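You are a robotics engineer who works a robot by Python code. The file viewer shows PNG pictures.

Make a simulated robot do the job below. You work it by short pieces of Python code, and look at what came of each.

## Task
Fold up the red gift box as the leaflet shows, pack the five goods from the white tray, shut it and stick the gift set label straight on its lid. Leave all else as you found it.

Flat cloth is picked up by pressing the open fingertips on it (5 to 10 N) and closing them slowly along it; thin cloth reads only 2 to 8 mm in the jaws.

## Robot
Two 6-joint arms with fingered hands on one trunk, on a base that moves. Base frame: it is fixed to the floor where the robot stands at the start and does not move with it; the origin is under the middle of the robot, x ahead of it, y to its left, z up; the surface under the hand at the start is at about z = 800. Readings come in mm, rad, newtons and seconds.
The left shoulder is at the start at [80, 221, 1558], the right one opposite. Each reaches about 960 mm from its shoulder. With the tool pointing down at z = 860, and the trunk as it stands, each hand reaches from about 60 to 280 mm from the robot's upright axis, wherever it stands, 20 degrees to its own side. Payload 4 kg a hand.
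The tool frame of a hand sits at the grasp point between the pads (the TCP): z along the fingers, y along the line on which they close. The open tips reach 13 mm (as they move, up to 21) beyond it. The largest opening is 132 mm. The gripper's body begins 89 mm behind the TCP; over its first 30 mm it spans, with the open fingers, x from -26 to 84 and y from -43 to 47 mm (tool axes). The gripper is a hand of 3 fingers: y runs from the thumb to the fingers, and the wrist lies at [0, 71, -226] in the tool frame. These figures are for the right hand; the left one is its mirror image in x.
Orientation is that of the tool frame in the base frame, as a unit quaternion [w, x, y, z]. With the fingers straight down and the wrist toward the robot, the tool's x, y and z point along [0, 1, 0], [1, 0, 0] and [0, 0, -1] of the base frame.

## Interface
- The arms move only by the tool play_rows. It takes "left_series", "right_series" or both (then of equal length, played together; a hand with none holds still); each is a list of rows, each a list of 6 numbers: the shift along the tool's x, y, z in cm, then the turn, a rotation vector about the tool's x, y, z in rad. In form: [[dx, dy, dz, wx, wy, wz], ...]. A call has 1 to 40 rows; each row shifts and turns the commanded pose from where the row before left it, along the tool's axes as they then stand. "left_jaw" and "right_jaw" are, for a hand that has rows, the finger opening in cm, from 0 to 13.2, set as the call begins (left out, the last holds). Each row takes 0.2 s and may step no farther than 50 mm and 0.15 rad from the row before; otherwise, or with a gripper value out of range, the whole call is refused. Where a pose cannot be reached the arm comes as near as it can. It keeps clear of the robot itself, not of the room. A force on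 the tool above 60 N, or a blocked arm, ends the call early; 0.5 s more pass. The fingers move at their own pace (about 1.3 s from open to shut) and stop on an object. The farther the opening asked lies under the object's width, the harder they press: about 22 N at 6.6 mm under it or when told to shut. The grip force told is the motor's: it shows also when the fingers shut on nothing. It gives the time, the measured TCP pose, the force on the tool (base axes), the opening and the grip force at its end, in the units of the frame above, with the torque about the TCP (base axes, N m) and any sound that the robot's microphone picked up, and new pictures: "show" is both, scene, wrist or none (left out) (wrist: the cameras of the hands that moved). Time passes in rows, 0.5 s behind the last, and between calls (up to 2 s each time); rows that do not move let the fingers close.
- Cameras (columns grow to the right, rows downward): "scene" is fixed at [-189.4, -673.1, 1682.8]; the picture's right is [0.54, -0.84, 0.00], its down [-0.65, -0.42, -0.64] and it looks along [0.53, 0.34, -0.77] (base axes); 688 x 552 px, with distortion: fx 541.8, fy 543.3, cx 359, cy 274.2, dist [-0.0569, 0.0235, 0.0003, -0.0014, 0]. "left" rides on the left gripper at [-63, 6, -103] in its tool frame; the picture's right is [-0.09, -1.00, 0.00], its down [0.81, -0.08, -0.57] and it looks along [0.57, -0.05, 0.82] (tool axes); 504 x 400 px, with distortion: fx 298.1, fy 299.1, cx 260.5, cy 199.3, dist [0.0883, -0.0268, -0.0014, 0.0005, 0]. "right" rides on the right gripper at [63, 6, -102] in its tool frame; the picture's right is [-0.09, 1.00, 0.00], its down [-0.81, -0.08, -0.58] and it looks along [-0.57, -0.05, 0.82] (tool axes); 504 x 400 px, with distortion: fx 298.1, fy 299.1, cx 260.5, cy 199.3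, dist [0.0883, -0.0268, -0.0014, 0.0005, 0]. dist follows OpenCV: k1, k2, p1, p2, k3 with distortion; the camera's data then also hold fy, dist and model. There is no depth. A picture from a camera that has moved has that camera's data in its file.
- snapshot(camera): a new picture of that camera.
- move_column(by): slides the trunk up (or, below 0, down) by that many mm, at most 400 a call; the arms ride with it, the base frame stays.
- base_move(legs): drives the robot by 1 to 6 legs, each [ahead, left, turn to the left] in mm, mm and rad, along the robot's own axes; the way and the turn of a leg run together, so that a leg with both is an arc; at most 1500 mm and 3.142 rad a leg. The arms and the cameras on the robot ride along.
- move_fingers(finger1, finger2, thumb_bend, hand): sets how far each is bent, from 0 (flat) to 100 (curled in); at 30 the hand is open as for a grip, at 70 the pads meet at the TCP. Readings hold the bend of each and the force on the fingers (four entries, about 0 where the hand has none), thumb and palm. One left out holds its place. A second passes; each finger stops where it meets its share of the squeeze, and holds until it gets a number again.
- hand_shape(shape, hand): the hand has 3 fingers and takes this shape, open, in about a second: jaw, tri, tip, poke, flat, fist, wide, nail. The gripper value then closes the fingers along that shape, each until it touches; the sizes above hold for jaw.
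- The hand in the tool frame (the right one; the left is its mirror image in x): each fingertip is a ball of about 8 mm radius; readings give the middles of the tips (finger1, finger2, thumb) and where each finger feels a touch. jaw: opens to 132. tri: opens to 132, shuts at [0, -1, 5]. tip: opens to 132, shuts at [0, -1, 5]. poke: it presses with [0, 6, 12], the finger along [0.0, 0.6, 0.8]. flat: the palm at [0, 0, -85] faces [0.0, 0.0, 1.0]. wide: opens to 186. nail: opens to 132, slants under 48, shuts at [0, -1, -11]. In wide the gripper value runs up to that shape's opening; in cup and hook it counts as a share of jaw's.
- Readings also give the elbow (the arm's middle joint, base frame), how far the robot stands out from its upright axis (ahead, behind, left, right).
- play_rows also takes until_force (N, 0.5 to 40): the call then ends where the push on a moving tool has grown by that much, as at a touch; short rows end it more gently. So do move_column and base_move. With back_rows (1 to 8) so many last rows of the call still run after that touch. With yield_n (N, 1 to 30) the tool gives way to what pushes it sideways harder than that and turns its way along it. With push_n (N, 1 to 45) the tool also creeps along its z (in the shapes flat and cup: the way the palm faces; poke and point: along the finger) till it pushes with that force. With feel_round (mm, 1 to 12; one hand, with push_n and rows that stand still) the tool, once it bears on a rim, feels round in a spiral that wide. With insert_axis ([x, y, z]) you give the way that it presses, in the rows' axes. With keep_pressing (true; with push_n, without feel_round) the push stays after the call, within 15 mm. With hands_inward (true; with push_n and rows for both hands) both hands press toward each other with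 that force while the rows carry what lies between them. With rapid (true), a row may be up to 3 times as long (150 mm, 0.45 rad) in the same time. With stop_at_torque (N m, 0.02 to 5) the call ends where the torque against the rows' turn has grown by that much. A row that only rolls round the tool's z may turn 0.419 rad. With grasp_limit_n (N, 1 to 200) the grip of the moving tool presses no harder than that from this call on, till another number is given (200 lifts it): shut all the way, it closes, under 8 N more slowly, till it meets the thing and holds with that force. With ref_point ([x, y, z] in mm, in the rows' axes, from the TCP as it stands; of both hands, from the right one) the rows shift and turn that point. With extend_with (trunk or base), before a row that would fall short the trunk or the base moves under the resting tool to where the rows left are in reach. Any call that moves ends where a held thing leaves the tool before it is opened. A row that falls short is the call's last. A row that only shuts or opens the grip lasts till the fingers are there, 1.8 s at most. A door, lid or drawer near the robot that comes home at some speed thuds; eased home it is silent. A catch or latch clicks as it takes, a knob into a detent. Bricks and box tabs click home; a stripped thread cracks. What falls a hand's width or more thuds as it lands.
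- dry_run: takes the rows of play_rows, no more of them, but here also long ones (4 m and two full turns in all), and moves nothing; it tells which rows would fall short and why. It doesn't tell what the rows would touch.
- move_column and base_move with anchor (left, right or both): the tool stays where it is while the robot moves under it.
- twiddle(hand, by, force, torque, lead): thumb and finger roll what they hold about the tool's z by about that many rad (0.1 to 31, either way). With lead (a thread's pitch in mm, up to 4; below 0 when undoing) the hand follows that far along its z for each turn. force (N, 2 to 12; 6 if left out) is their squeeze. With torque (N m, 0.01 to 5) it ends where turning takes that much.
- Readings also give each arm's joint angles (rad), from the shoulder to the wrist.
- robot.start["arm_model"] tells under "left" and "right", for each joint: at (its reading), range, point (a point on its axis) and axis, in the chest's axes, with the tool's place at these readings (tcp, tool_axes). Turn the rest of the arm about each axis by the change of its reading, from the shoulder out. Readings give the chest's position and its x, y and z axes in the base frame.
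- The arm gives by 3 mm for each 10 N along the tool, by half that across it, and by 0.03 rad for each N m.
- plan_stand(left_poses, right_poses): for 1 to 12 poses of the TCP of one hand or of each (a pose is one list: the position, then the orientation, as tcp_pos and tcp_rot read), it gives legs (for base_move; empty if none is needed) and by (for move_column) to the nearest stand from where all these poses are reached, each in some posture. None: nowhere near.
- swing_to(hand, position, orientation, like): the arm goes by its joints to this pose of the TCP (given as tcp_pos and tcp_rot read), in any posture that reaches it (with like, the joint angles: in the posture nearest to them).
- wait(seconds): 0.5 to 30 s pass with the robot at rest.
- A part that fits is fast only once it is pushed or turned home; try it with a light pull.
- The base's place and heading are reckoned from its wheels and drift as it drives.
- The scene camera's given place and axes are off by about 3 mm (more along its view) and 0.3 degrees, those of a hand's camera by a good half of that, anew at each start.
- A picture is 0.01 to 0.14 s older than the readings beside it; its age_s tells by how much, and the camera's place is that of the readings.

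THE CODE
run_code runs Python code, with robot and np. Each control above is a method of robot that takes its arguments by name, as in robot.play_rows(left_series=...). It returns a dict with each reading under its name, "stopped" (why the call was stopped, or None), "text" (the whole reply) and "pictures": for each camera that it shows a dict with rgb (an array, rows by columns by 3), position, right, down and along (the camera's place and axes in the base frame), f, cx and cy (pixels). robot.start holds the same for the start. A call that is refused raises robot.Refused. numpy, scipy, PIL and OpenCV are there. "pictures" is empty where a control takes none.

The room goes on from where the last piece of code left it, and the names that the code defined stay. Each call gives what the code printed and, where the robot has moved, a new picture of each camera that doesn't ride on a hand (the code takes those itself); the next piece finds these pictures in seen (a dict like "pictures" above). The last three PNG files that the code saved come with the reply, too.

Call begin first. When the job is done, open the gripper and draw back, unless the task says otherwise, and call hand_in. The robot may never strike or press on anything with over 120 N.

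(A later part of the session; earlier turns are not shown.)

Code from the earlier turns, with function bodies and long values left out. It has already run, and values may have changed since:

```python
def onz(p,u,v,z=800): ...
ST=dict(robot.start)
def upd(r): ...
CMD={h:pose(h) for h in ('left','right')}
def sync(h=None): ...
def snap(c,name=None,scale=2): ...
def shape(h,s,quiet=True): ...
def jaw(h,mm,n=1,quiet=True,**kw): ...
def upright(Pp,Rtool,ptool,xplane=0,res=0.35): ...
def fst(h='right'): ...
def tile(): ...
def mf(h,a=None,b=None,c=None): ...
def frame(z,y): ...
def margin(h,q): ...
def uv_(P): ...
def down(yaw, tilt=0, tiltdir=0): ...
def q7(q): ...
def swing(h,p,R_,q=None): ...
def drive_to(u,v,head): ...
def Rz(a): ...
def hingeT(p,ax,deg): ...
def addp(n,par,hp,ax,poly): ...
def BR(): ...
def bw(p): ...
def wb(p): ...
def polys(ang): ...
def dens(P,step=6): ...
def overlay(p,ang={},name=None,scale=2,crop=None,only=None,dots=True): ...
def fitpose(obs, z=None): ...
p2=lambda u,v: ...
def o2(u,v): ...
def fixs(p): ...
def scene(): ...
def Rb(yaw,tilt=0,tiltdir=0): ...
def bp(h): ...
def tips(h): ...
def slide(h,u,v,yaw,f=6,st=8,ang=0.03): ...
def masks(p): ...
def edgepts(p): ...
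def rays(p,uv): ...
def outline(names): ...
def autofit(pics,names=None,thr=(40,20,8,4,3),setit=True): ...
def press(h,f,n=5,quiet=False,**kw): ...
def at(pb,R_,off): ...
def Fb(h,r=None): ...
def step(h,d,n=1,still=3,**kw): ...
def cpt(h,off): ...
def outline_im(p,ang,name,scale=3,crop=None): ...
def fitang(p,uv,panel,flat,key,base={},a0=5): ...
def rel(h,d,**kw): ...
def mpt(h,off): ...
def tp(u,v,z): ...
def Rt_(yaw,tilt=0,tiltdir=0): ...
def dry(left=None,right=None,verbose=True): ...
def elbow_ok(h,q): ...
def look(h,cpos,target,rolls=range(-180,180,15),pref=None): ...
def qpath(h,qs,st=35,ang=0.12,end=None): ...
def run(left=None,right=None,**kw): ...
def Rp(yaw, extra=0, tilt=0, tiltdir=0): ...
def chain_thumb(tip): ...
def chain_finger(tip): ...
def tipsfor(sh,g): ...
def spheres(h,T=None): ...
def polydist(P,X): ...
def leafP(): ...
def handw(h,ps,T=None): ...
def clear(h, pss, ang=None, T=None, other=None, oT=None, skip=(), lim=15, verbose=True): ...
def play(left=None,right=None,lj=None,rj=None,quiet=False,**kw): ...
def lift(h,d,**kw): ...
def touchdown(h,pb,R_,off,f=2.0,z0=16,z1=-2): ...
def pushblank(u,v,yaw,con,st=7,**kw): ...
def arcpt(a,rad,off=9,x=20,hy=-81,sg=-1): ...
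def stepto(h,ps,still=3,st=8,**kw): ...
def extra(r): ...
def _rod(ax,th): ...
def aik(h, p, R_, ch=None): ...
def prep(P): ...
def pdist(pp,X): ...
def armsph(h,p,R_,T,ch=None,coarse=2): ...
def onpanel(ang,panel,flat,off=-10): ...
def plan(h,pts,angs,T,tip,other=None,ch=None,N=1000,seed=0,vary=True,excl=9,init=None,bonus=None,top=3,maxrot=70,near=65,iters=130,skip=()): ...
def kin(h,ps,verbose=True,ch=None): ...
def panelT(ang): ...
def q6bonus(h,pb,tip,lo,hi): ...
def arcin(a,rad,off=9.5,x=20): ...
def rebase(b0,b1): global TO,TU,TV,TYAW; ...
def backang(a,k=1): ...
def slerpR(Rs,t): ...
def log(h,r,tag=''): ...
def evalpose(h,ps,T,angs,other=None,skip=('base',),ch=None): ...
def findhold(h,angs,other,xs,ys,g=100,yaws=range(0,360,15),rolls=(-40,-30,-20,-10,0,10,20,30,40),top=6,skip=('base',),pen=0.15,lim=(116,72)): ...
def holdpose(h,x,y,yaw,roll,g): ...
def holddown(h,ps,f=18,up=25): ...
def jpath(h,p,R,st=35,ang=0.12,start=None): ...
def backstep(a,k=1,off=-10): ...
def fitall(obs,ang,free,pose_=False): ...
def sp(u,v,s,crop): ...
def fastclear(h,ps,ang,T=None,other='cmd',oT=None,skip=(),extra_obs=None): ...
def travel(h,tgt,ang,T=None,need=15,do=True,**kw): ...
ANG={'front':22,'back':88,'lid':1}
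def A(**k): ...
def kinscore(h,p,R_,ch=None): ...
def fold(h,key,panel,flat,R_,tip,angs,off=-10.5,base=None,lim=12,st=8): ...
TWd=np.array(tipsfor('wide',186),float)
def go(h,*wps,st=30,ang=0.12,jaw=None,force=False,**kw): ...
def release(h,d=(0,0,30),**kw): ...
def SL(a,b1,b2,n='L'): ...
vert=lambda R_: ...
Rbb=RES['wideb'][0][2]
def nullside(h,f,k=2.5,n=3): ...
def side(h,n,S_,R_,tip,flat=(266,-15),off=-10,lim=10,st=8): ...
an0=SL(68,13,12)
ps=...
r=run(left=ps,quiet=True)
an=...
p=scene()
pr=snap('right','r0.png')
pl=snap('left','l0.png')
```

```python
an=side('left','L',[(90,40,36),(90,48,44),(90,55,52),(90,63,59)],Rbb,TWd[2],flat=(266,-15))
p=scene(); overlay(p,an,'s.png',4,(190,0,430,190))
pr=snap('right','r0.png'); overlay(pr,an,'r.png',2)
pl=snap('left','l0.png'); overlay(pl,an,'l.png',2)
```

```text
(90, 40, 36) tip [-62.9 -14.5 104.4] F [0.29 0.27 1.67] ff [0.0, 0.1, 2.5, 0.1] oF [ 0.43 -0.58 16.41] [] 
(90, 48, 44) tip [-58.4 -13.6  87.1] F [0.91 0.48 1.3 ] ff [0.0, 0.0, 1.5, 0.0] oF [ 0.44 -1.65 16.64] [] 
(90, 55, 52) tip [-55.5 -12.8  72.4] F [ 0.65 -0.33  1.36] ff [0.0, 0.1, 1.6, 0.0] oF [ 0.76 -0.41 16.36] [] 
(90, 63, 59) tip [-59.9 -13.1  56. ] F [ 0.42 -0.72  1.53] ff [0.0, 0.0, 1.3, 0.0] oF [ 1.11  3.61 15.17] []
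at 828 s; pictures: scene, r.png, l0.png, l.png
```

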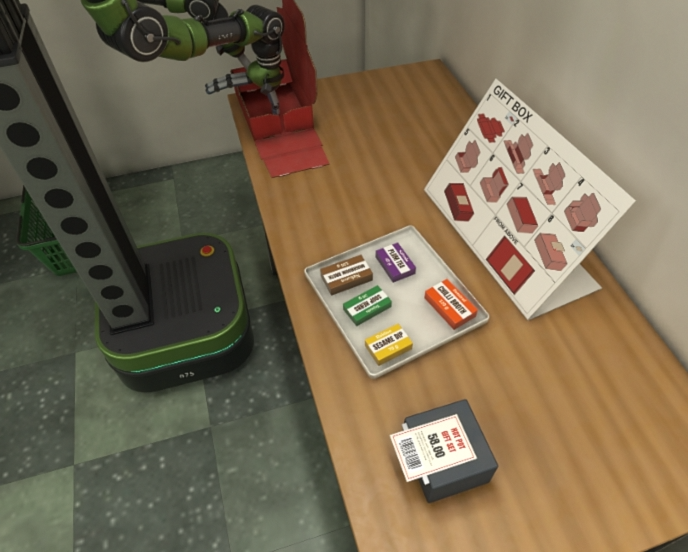

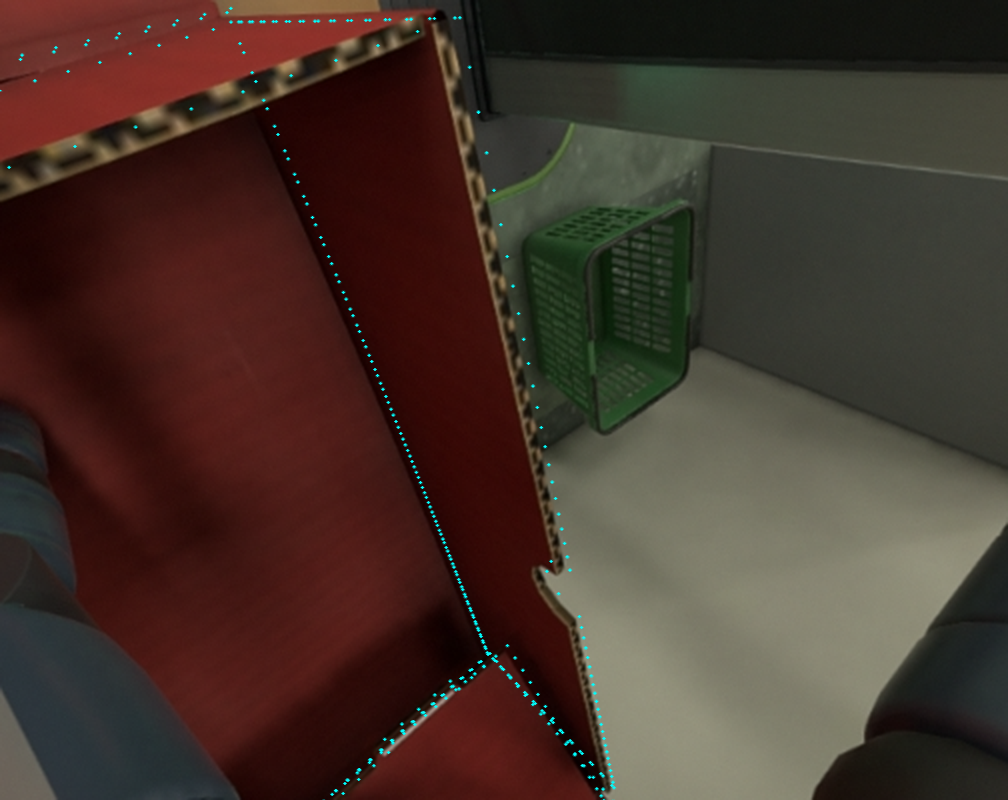

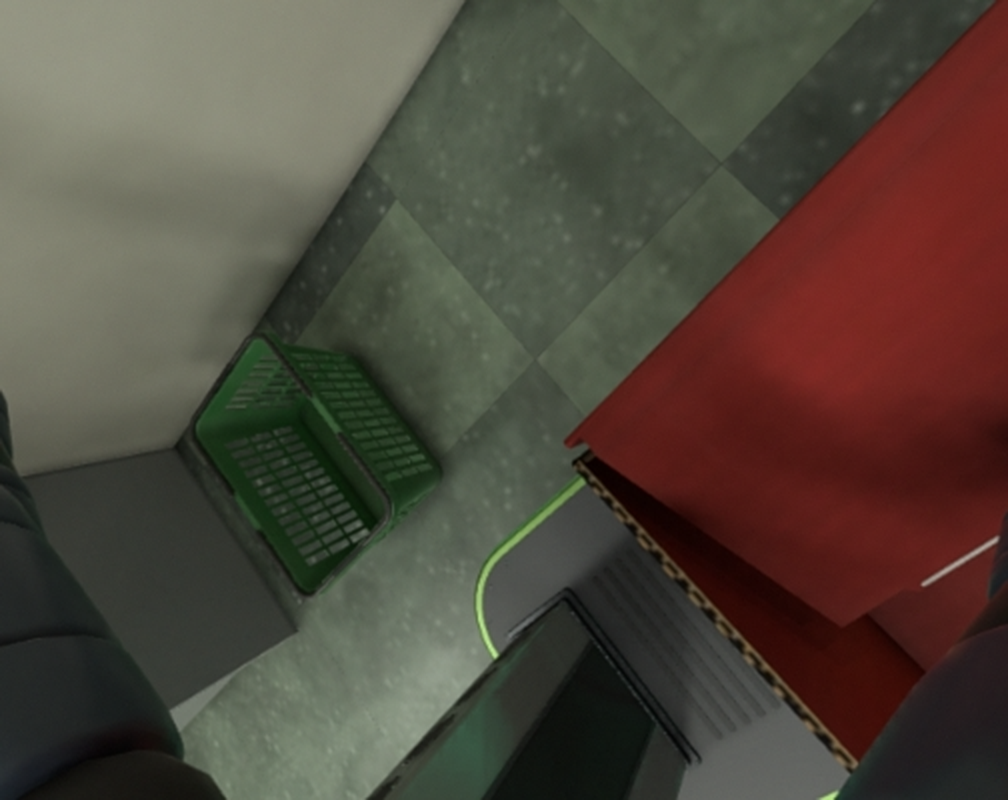

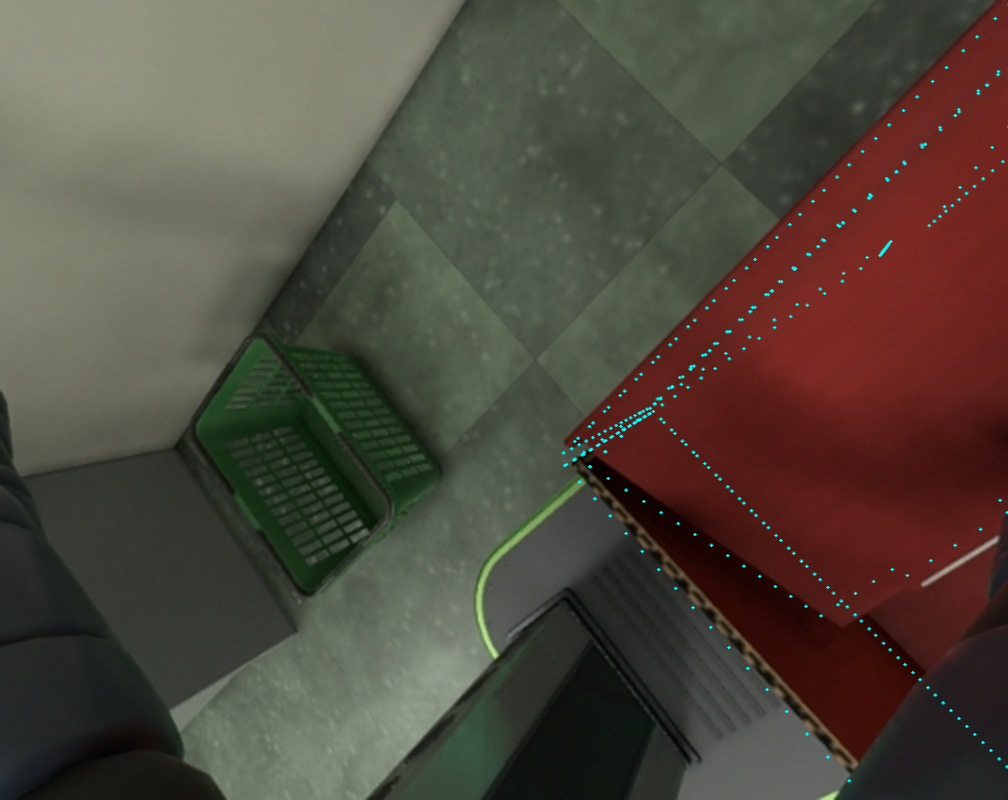

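```python
an=side('left','L',[(90,67,63),(90,71,67),(90,75,71)],Rbb,TWd[2],flat=(266,-15))
pr=snap('right','r0.png'); overlay(pr,an,'r.png',2)
pl=snap('left','l0.png'); overlay(pl,an,'l.png',2)
p=scene(); overlay(p,an,'s.png',4,(190,0,430,190))
```

```text
(90, 67, 63) tip [-66.7 -16.4  48.5] F [0.8  0.41 1.23] ff [0.0, 0.0, 1.9, 0.0] oF [-0.18 -1.91 17.43] [] 
(90, 71, 67) tip [-65.1 -14.9  41.8] F [1.27 0.23 1.21] ff [0.0, 0.0, 1.6, 0.0] oF [ 0.08 -2.39 16.96] [] 
(90, 75, 71) tip [-73.3 -14.5  34.5] F [1.67 0.33 1.06] ff [0.1, 0.0, 1.7, 0.0] oF [ 0.18  0.44 15.75] []
at 833 s; pictures: scene, l0.png, l.png, s.png
```

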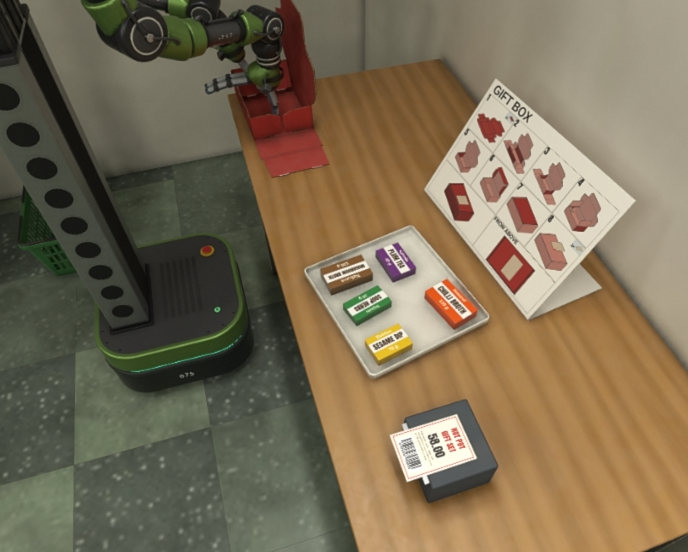

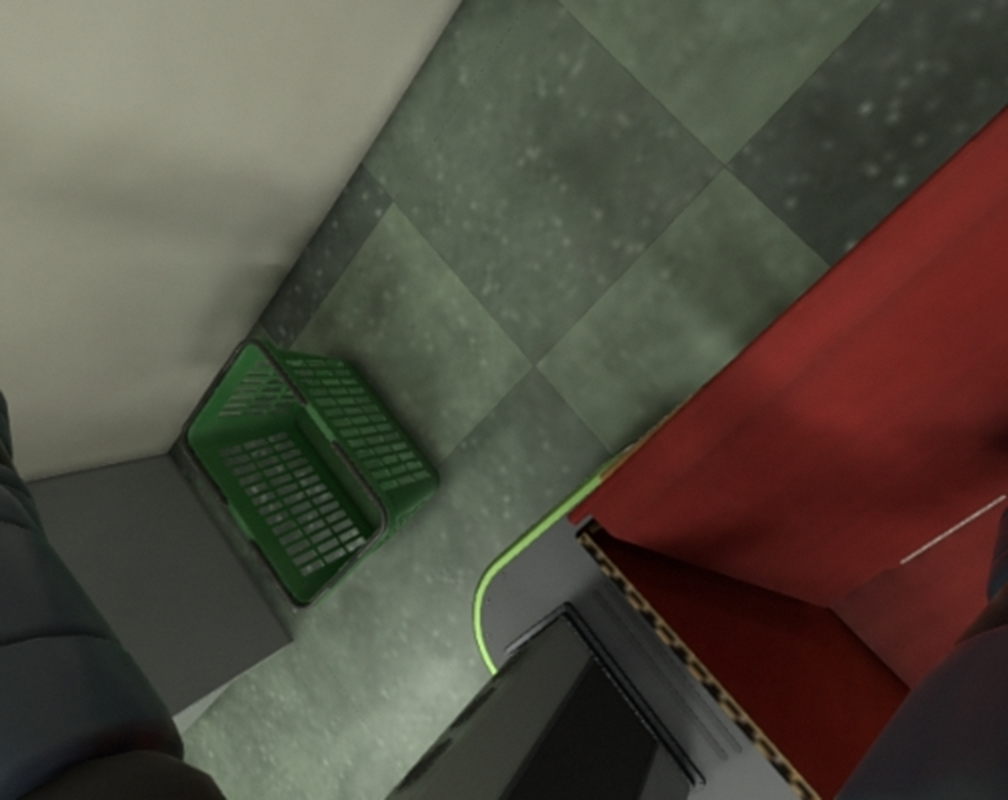

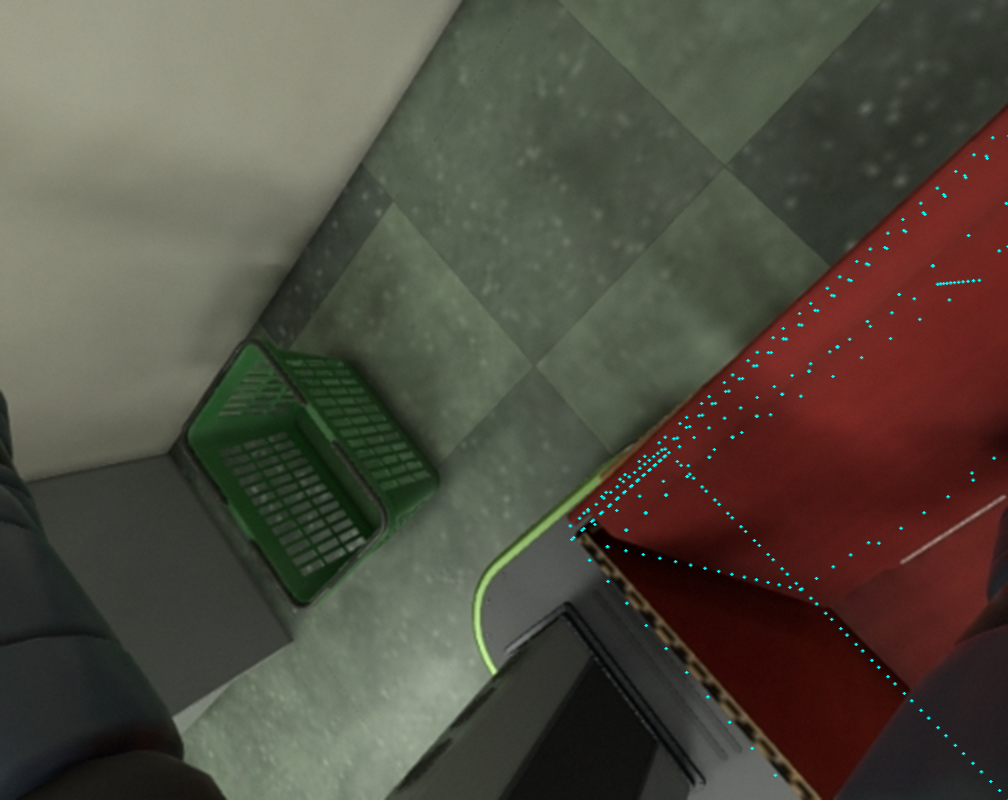

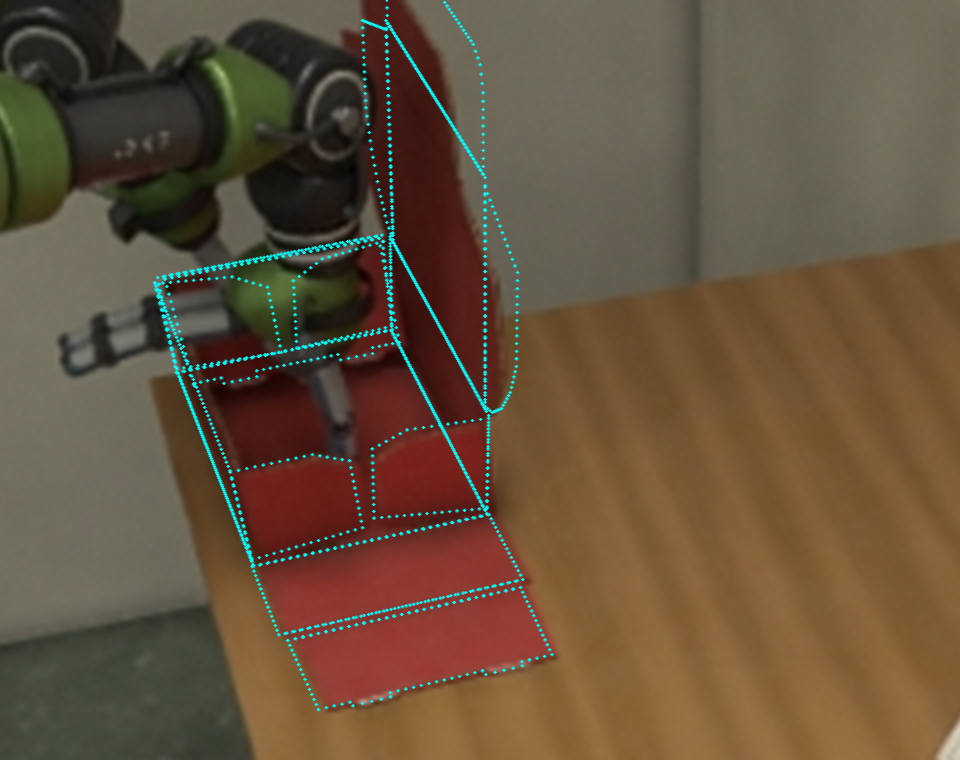

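```python
ANG['back']=89.5; ANG['front']=89
an=side('left','L',[(90,78,74),(90,81,77),(90,83,80),(90,85,83)],Rbb,TWd[2],flat=(266,-15))
pr=snap('right','r0.png'); overlay(pr,an,'r.png',2)
pl=snap('left','l0.png'); overlay(pl,an,'l.png',2)
p=scene(); overlay(p,an,'s.png',4,(190,0,430,190))
```

```text
(90, 78, 74) tip [-78.2 -15.5  28.4] F [1.44 0.14 1.66] ff [0.0, 0.2, 2.3, 0.0] oF [ 0.25 -1.06 16.77] [] 
(90, 81, 77) tip [-83.1 -12.7  26.1] F [1.58 0.56 0.6 ] ff [0.1, 0.0, 1.8, 0.0] oF [-0.24 -1.32 16.55] [] 
(90, 83, 80) tip [-85.7 -13.9  23. ] F [1.53 0.49 1.59] ff [0.0, 0.1, 2.2, 0.0] oF [ 0.04 -1.75 16.79] [] 
(90, 85, 83) tip [-92.2 -14.2  20.4] F [2.78 0.28 0.51] ff [0.1, 0.1, 5.2, 0.1] oF [-0.59 -2.47 16.39] []
at 837 s; pictures: scene, l0.png, l.png, s.png
```

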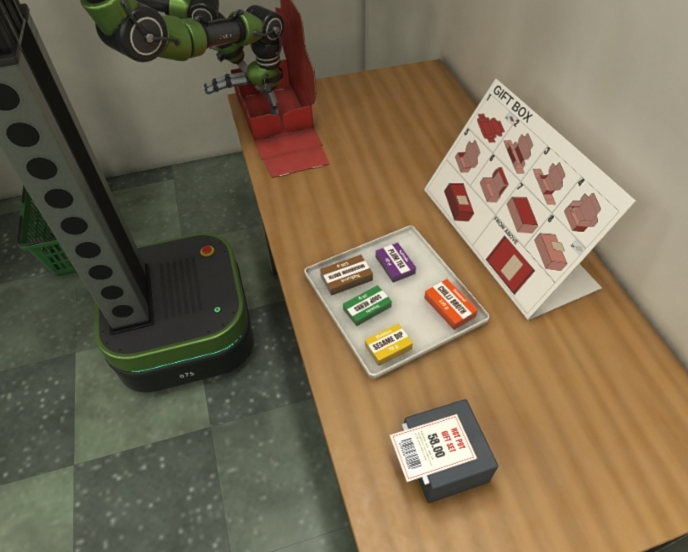

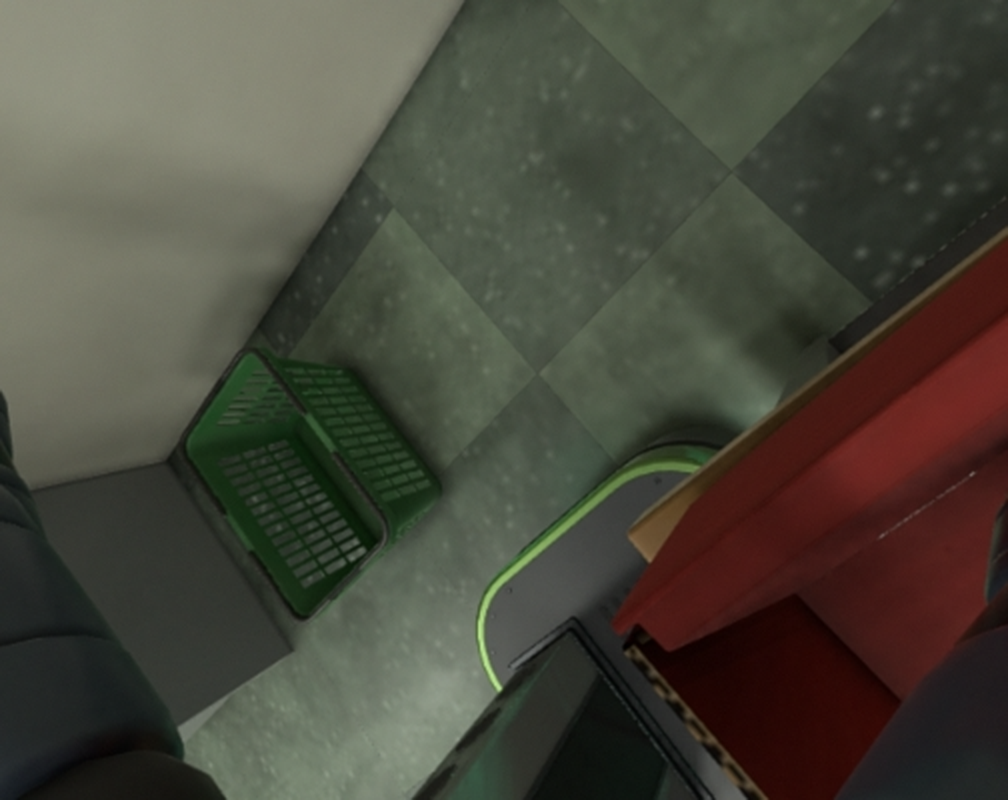

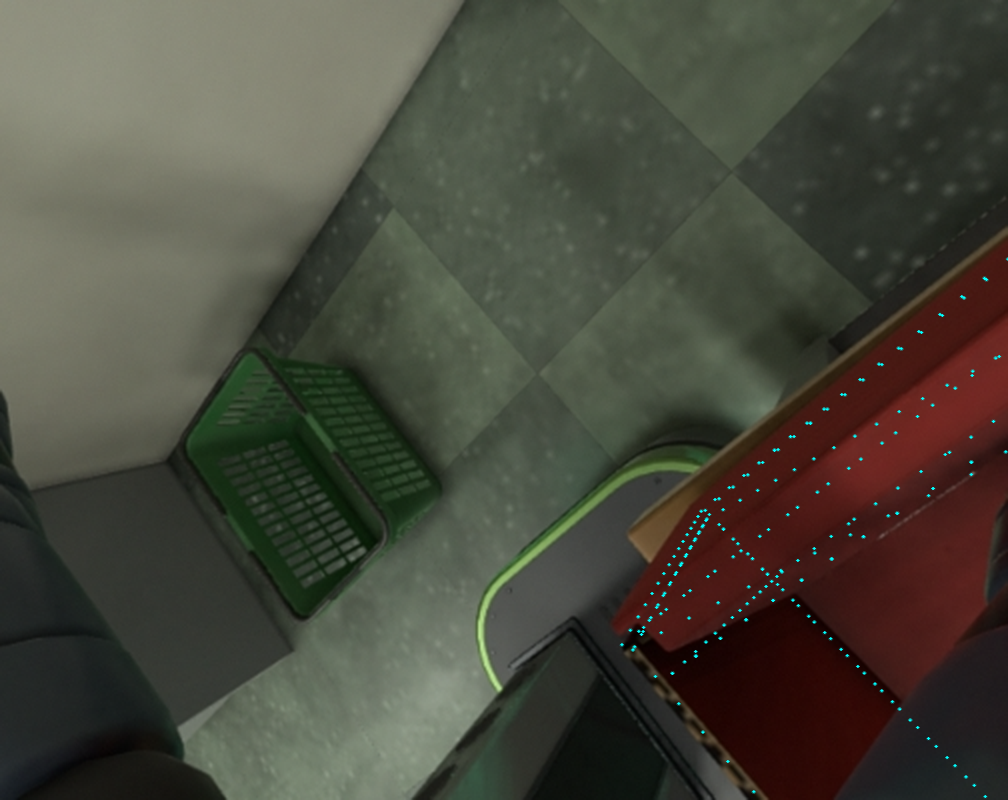

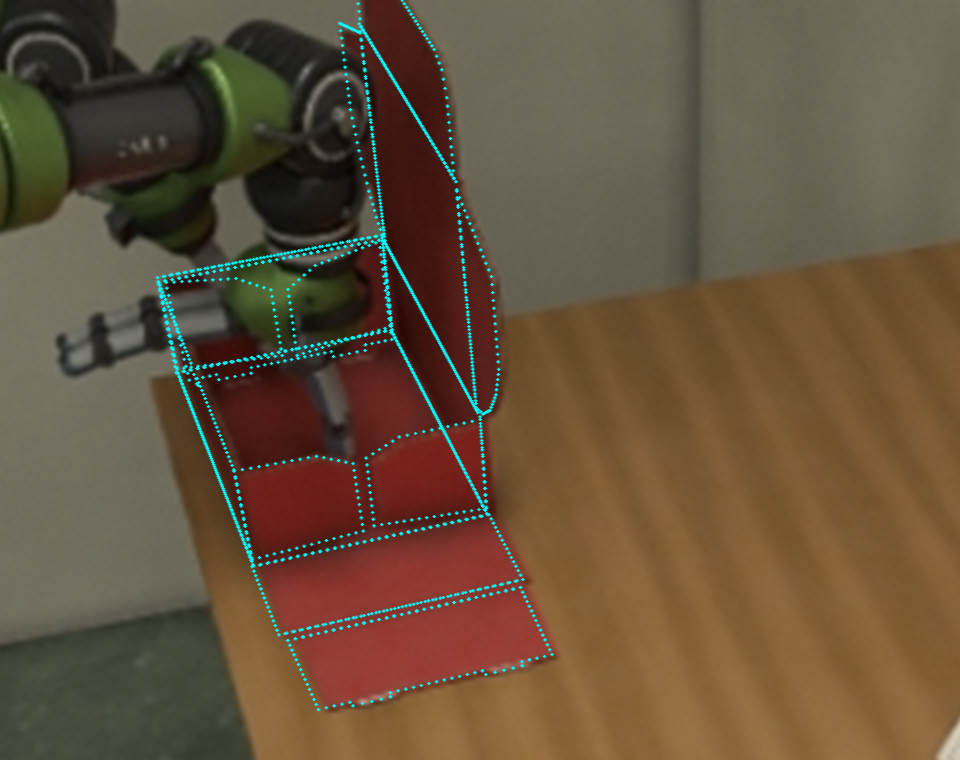

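```python
for i in range(5):
    p_,R_=CMD['left']
    r=stepto('left',(p_+BR()@np.array([-3.,0,-0.3]),R_)); log('left',r,i)
    if r['stopped'] or np.linalg.norm(Fb('left',r))>7 or any('click' in str(x).lower() for x in extra(r)): break
print(r['text'][-600:])
pr=snap('right','r0.png'); 
pl=snap('left','l0.png'); overlay(pl,SL(90,90,88),'l.png',2)
```

```text
0 tip [-94.4 -13.7  19.4] F [ 3.04 -0.49  0.67] ff [0.0, 0.0, 6.0, 0.1] oF [-0.7  -0.97 15.43] [] 
1 tip [-96.4 -15.1  20.9] F [5.7  0.1  1.05] ff [0.0, 0.0, 3.7, 0.0] oF [-2.11 -0.48 15.57] [] 
2 tip [-96.3 -13.1  20.3] F [ 7.4  -0.59  0.9 ] ff [0.0, 0.0, 8.8, 0.0] oF [-2.89 -2.55 16.95] [] 
er forces: [0.1, 0.0, 0.1, 0.0, 16.1, 0.1]
right_fingertips: [[12.3, 101.3, -11.4], [-12.2, 101.2, -11.9], [0.4, -102.9, -14.5]]
right_touch: [-, -, [2.5, -113.6, -11.8]]
right_joint angles: [-0.579, 0.195, 0.0, 1.15, 0.003, -1.333, -2.525]
right_elbow: [410.6, 245.5, 1195.8]
left joints allow a turn about the tool's z of: [1.92, -0.349]
trunk travel left (down, up): [-811.0, 29.0]
robot x, y, heading: [375.2, 476.7, -0.669]
stands out: [499.0, 290.0, 343.0, 321.0]
chest position: [374.5, 475.5, 1559.0]
chest axes: [[0.7845, -0.6202, -0.0001], [0.6202, 0.7845, 0.0004], [-0.0002, -0.0004, 1.0]]
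at 841 s; pictures: scene, r0.png, l0.png, l.png
```

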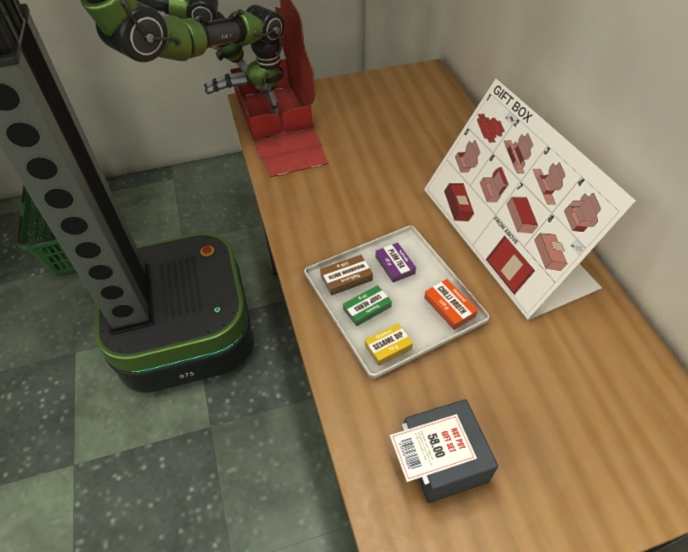

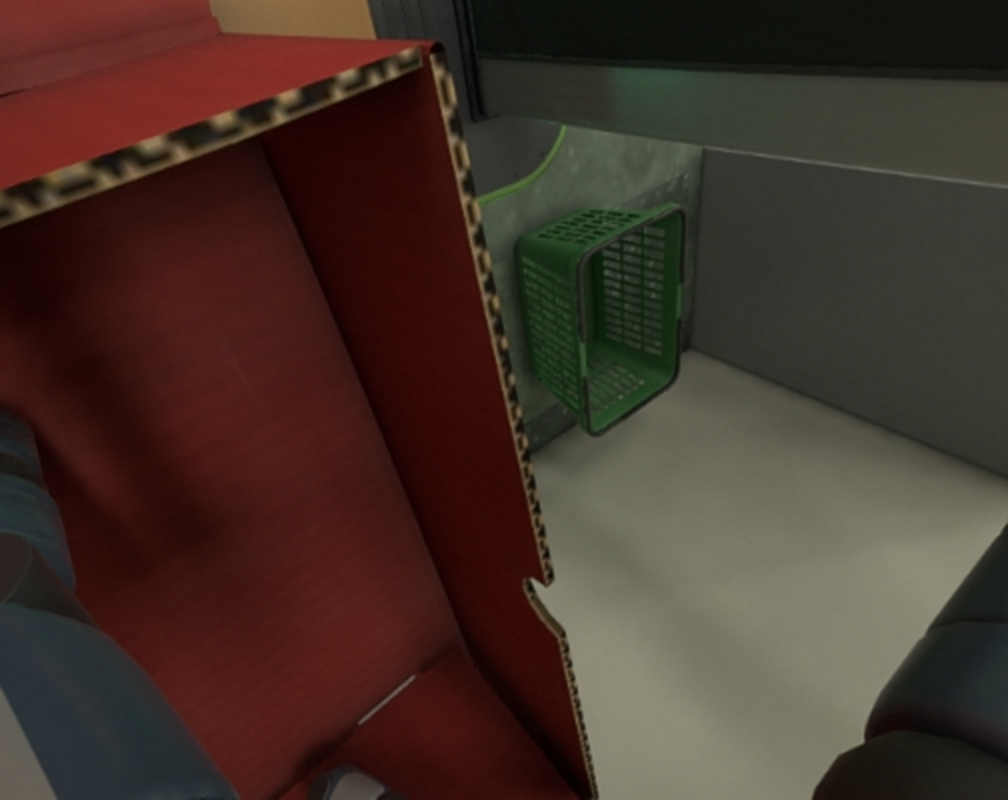

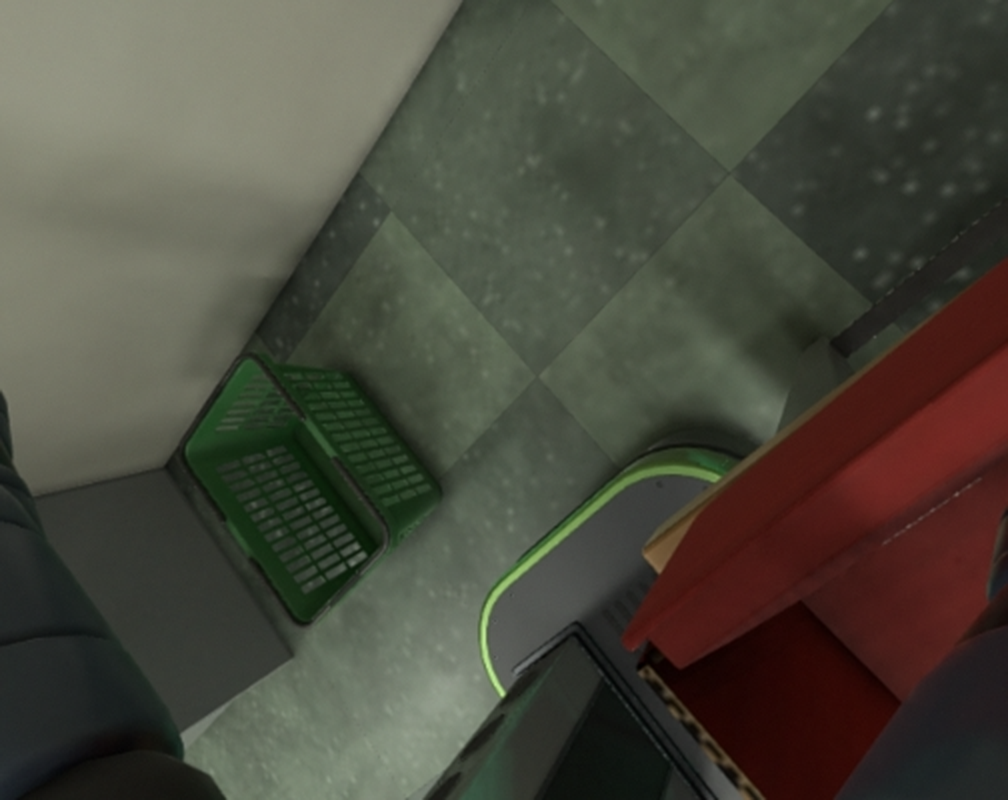

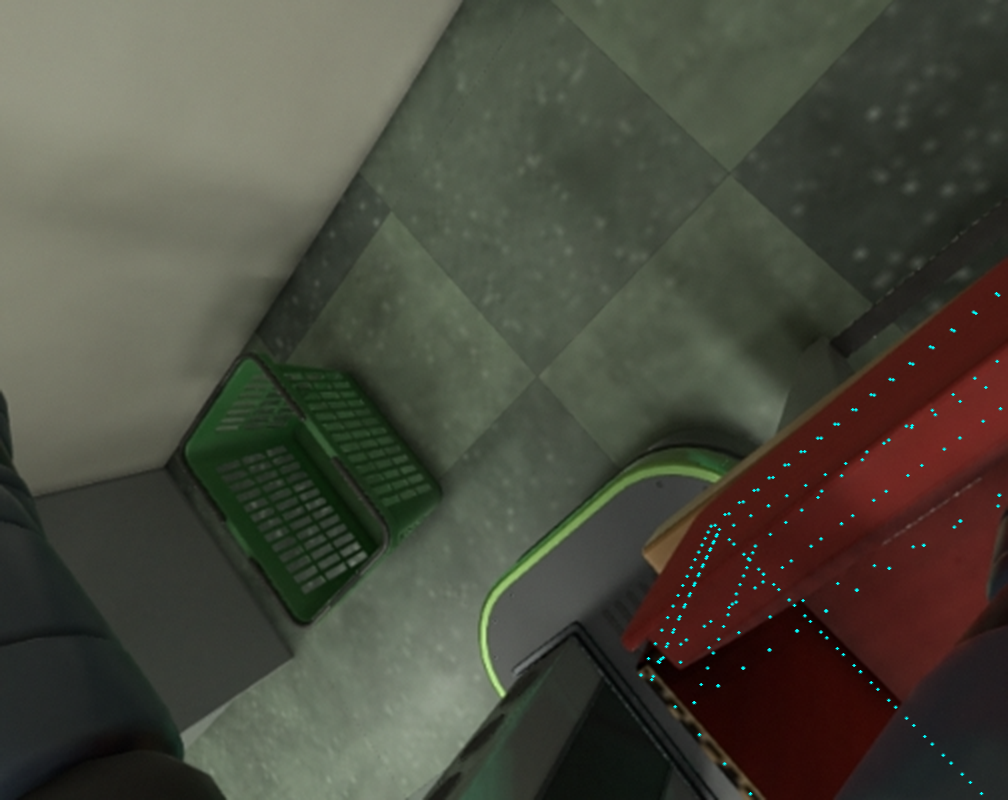

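```python
sync('right'); R_=CMD['right'][1]
r=press('right',28,n=8,quiet=True,insert_axis=[float(x) for x in R_.T@np.array([0,0,-1.])]); print(Fb('right'),tips('right')[2],Fb('left'),tips('left')[2],r['stopped'])
for i in range(5):
    p_,R_=CMD['left']
    r=stepto('left',(p_+BR()@np.array([-3.,0,-0.3]),R_)); log('left',r,i); print('   rtip',tips('right')[2])
    if r['stopped'] or np.linalg.norm(Fb('left',r))>14 or any('click' in str(x).lower() for x in extra(r)): break
pr=snap('right','r0.png'); 
pl=snap('left','l0.png'); overlay(pl,SL(90,90,88),'l.png',2)
```

```text
[ -3.5  -10.09  29.4 ] [70.1 -6.7  8.2] [10.18  2.94 -1.2 ] [-97.4 -14.1  21.6] None
0 tip [-100.   -13.8   21.8] F [12.02  1.95 -1.29] ff [0.0, 0.0, 10.4, 0.0] oF [-4.04 -8.32 27.72] [] 
   rtip [67.7 -4.   8.1]
1 tip [-100.5  -12.7   20.9] F [13.69  0.95  0.59] ff [0.0, 0.1, 12.6, 0.0] oF [-4.16 -1.24 26.52] [] 
   rtip [67.7 -3.2  8. ]
2 tip [-102.8  -14.3   21.6] F [ 9.57 -0.22  1.8 ] ff [0.0, 0.0, 11.4, 0.0] oF [-4.52 -2.4  27.81] [] 
   rtip [66.4 -4.6  7.4]
3 tip [-104.4  -15.4   22.9] F [14.87  0.65  0.7 ] ff [0.0, 0.1, 14.9, 0.0] oF [-5.13 -0.48 27.4 ] [] 
   rtip [65.6 -4.   9.4]
at 849 s; pictures: scene, r0.png, l0.png, l.png
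```

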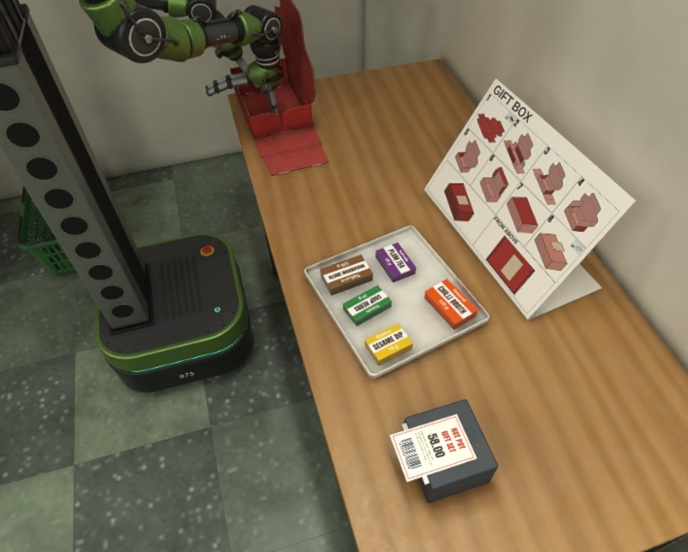

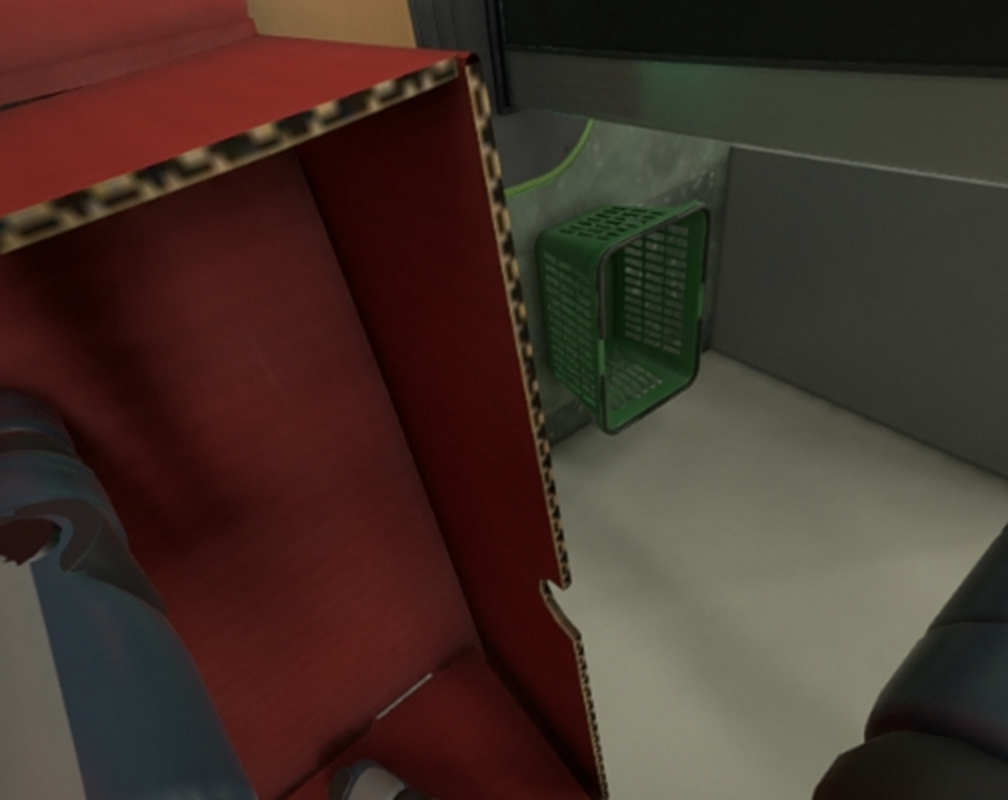

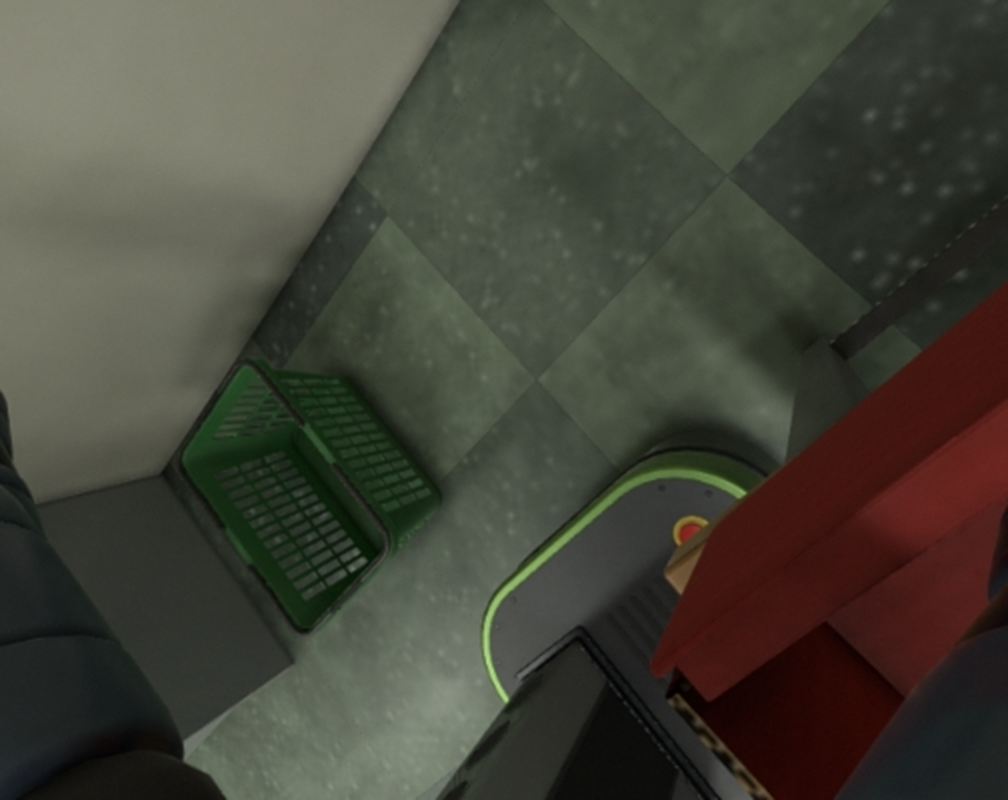

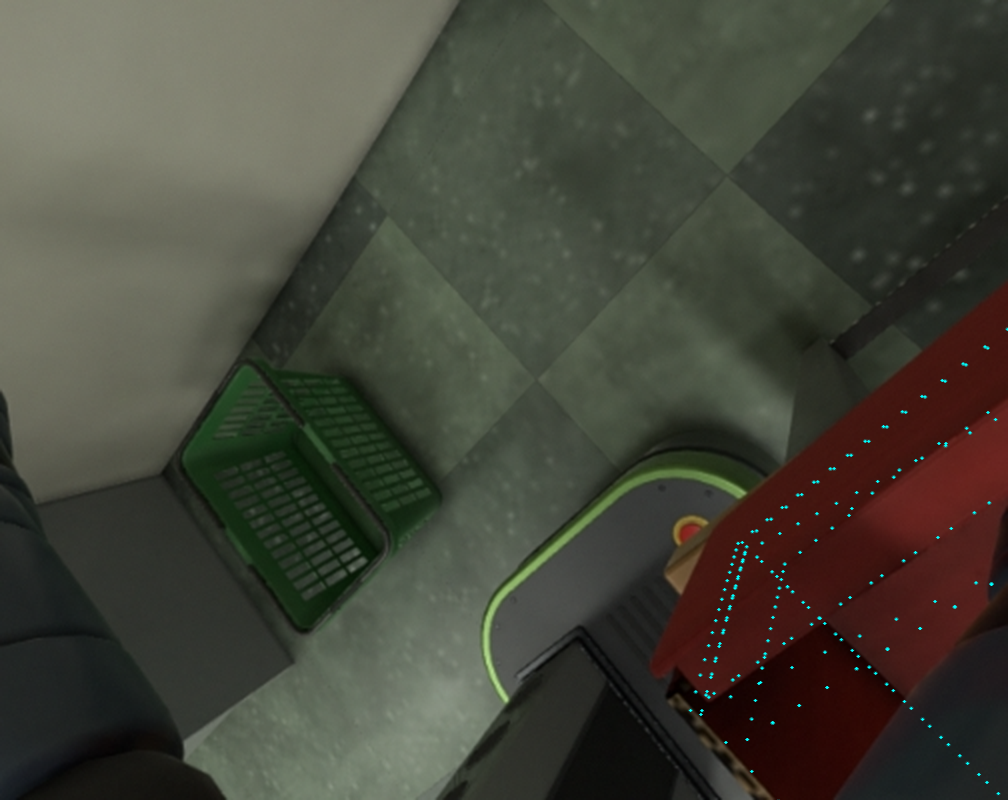

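```python
from PIL import Image
im=pr['rgb'].astype(float); im=np.clip((im/255)**0.6*255*1.1,0,255).astype(np.uint8)
Image.fromarray(im[280:400,120:320]).resize((1000,600),Image.BICUBIC).save('z.png')
p=scene(); overlay(p,SL(90,85,83),'s.png',4,(190,0,430,190))
```

```text
at 849 s; pictures: z.png, s.png
```

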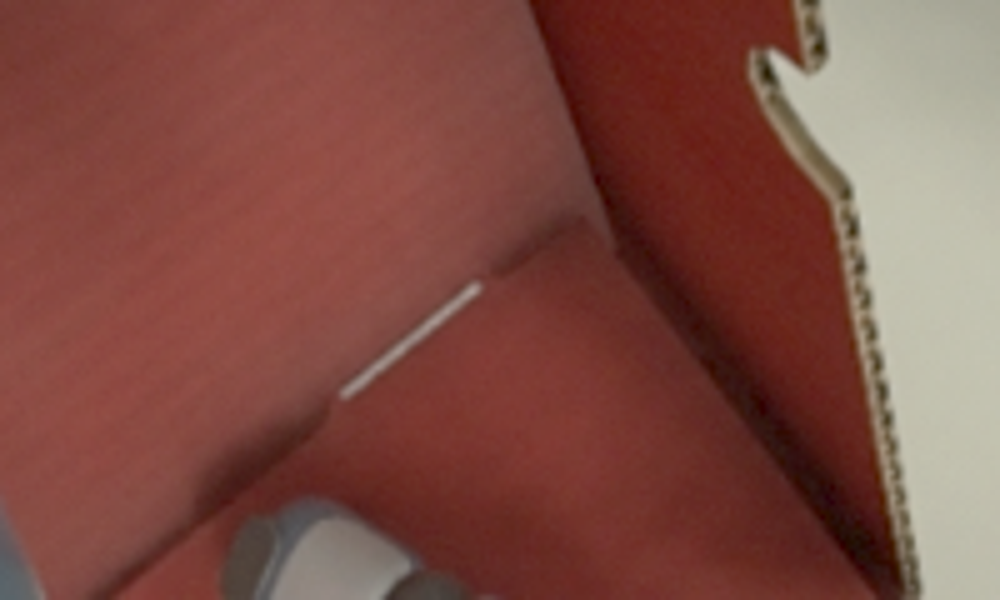

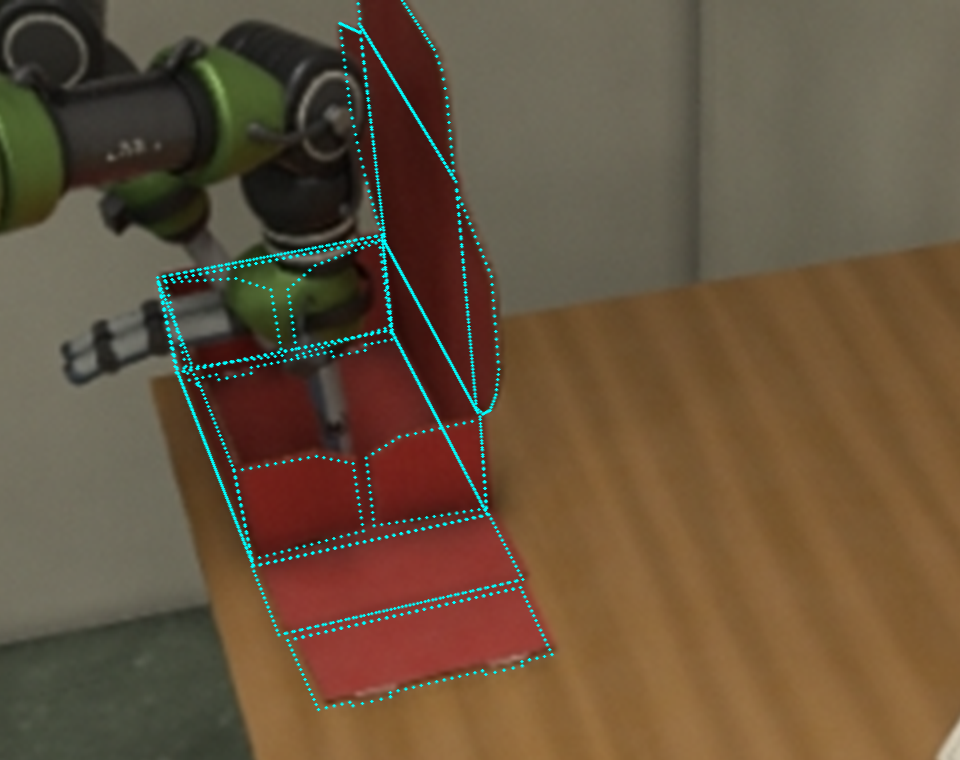

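```python
z5=lambda u,v:(120+(u+0.5)/5-0.5,280+(v+0.5)/5-0.5)
for uv in [z5(345,397),z5(478,287),z5(580,215),z5(610,240)]: print(wb(onz(pr,*uv,803)).round(1))
# front wall features
for uv,z in [(z5(815,72),876),(z5(845,197),876),(p2(473,62),876)]: print(wb(onz(pr,*uv,z)).round(1))
for uv in [p2(300,155),p2(480,650),p2(256,36)]: print(wb(onz(pr,*uv,802)).round(1))
print(tips('left'),tips('right'),ST['right_fingertips'],ST['left_fingertips'])
print([k for k in ST if 'bend' in k], ST.get('right_finger bends'))
```

```text
[-108.4  -30.4    1. ]
[-107.8  -55.2    1. ]
[-110.2  -75.1    1. ]
[-122.9  -78.6    1. ]
[  6.9 -81.3  74. ]
[-16.  -82.2  74. ]
[116.  -81.2  74. ]
[ 94.2 -79.    0. ]
[-118.9  -78.1    0. ]
[116.1 -79.2   0. ]
[[-258.5 -112.4  118.9]
 [-248.7 -132.9  110.4]
 [-104.4  -15.4   22.9]] [[  67.3 -164.3  130.7]
 [  42.9 -161.9  131.5]
 [  65.6   -4.     9.4]] [[12.3, 101.3, -11.4], [-12.2, 101.2, -11.9], [-0.4, -99.3, -11.1]] [[-11.9, 101.9, -12.5], [12.4, 101.7, -13.2], [0.8, -103.5, -16.0]]
['left_bend', 'right_bend'] None
at 849 s; pictures: none, as the robot has not moved
```

```python
for i in range(2):
    r=upd(robot.wait(seconds=10)); log('left',r,'wait')
pr=snap('right')
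def zoomr(pr,box=(120,280,320,400),name='z.png',s=5):
    im=pr['rgb'].astype(float); im=np.clip((im/255)**0.6*255*1.1,0,255).astype(np.uint8)
    Image.fromarray(im[box[1]:box[3],box[0]:box[2]]).resize(((box[2]-box[0])*s,(box[3]-box[1])*s),Image.BICUBIC).save(name)
zoomr(pr,name='z1.png')
for i in range(4):
    p_,R_=CMD['left']
    r=stepto('left',(p_+BR()@np.array([6.,0,1]),R_)); log('left',r,i)
pr=snap('right'); zoomr(pr,name='z2.png')
```

```text
wait tip [-106.5  -13.6   21.3] F [12.79  0.54  1.63] ff [0.0, 0.0, 13.2, 0.0] oF [-4.78  1.05 27.03] [] 
wait tip [-107.8  -15.1   22.8] F [11.3   0.43  2.04] ff [0.1, 0.0, 11.6, 0.0] oF [-4.64  1.04 27.  ] [] 
0 tip [-106.   -13.9   21.6] F [5.71 0.52 2.24] ff [0.1, 0.0, 5.3, 0.0] oF [-3.9   0.93 27.19] [] 
1 tip [-102.5  -13.9   19.8] F [0.7  0.14 0.6 ] ff [0.0, 0.1, 0.1, 0.0] oF [-3.01  0.72 27.39] [] 
2 tip [-97.1 -12.8  22.2] F [ 0.23 -0.01  0.2 ] ff [0.0, 0.1, 0.0, 0.1] oF [-3.06  0.86 27.24] [] 
3 tip [-89.4 -13.9  23.7] F [ 0.    0.05 -0.15] ff [0.0, 0.0, 0.1, 0.0] oF [-2.99  0.84 27.03] []
at 874 s; pictures: scene, z1.png, z2.png
```

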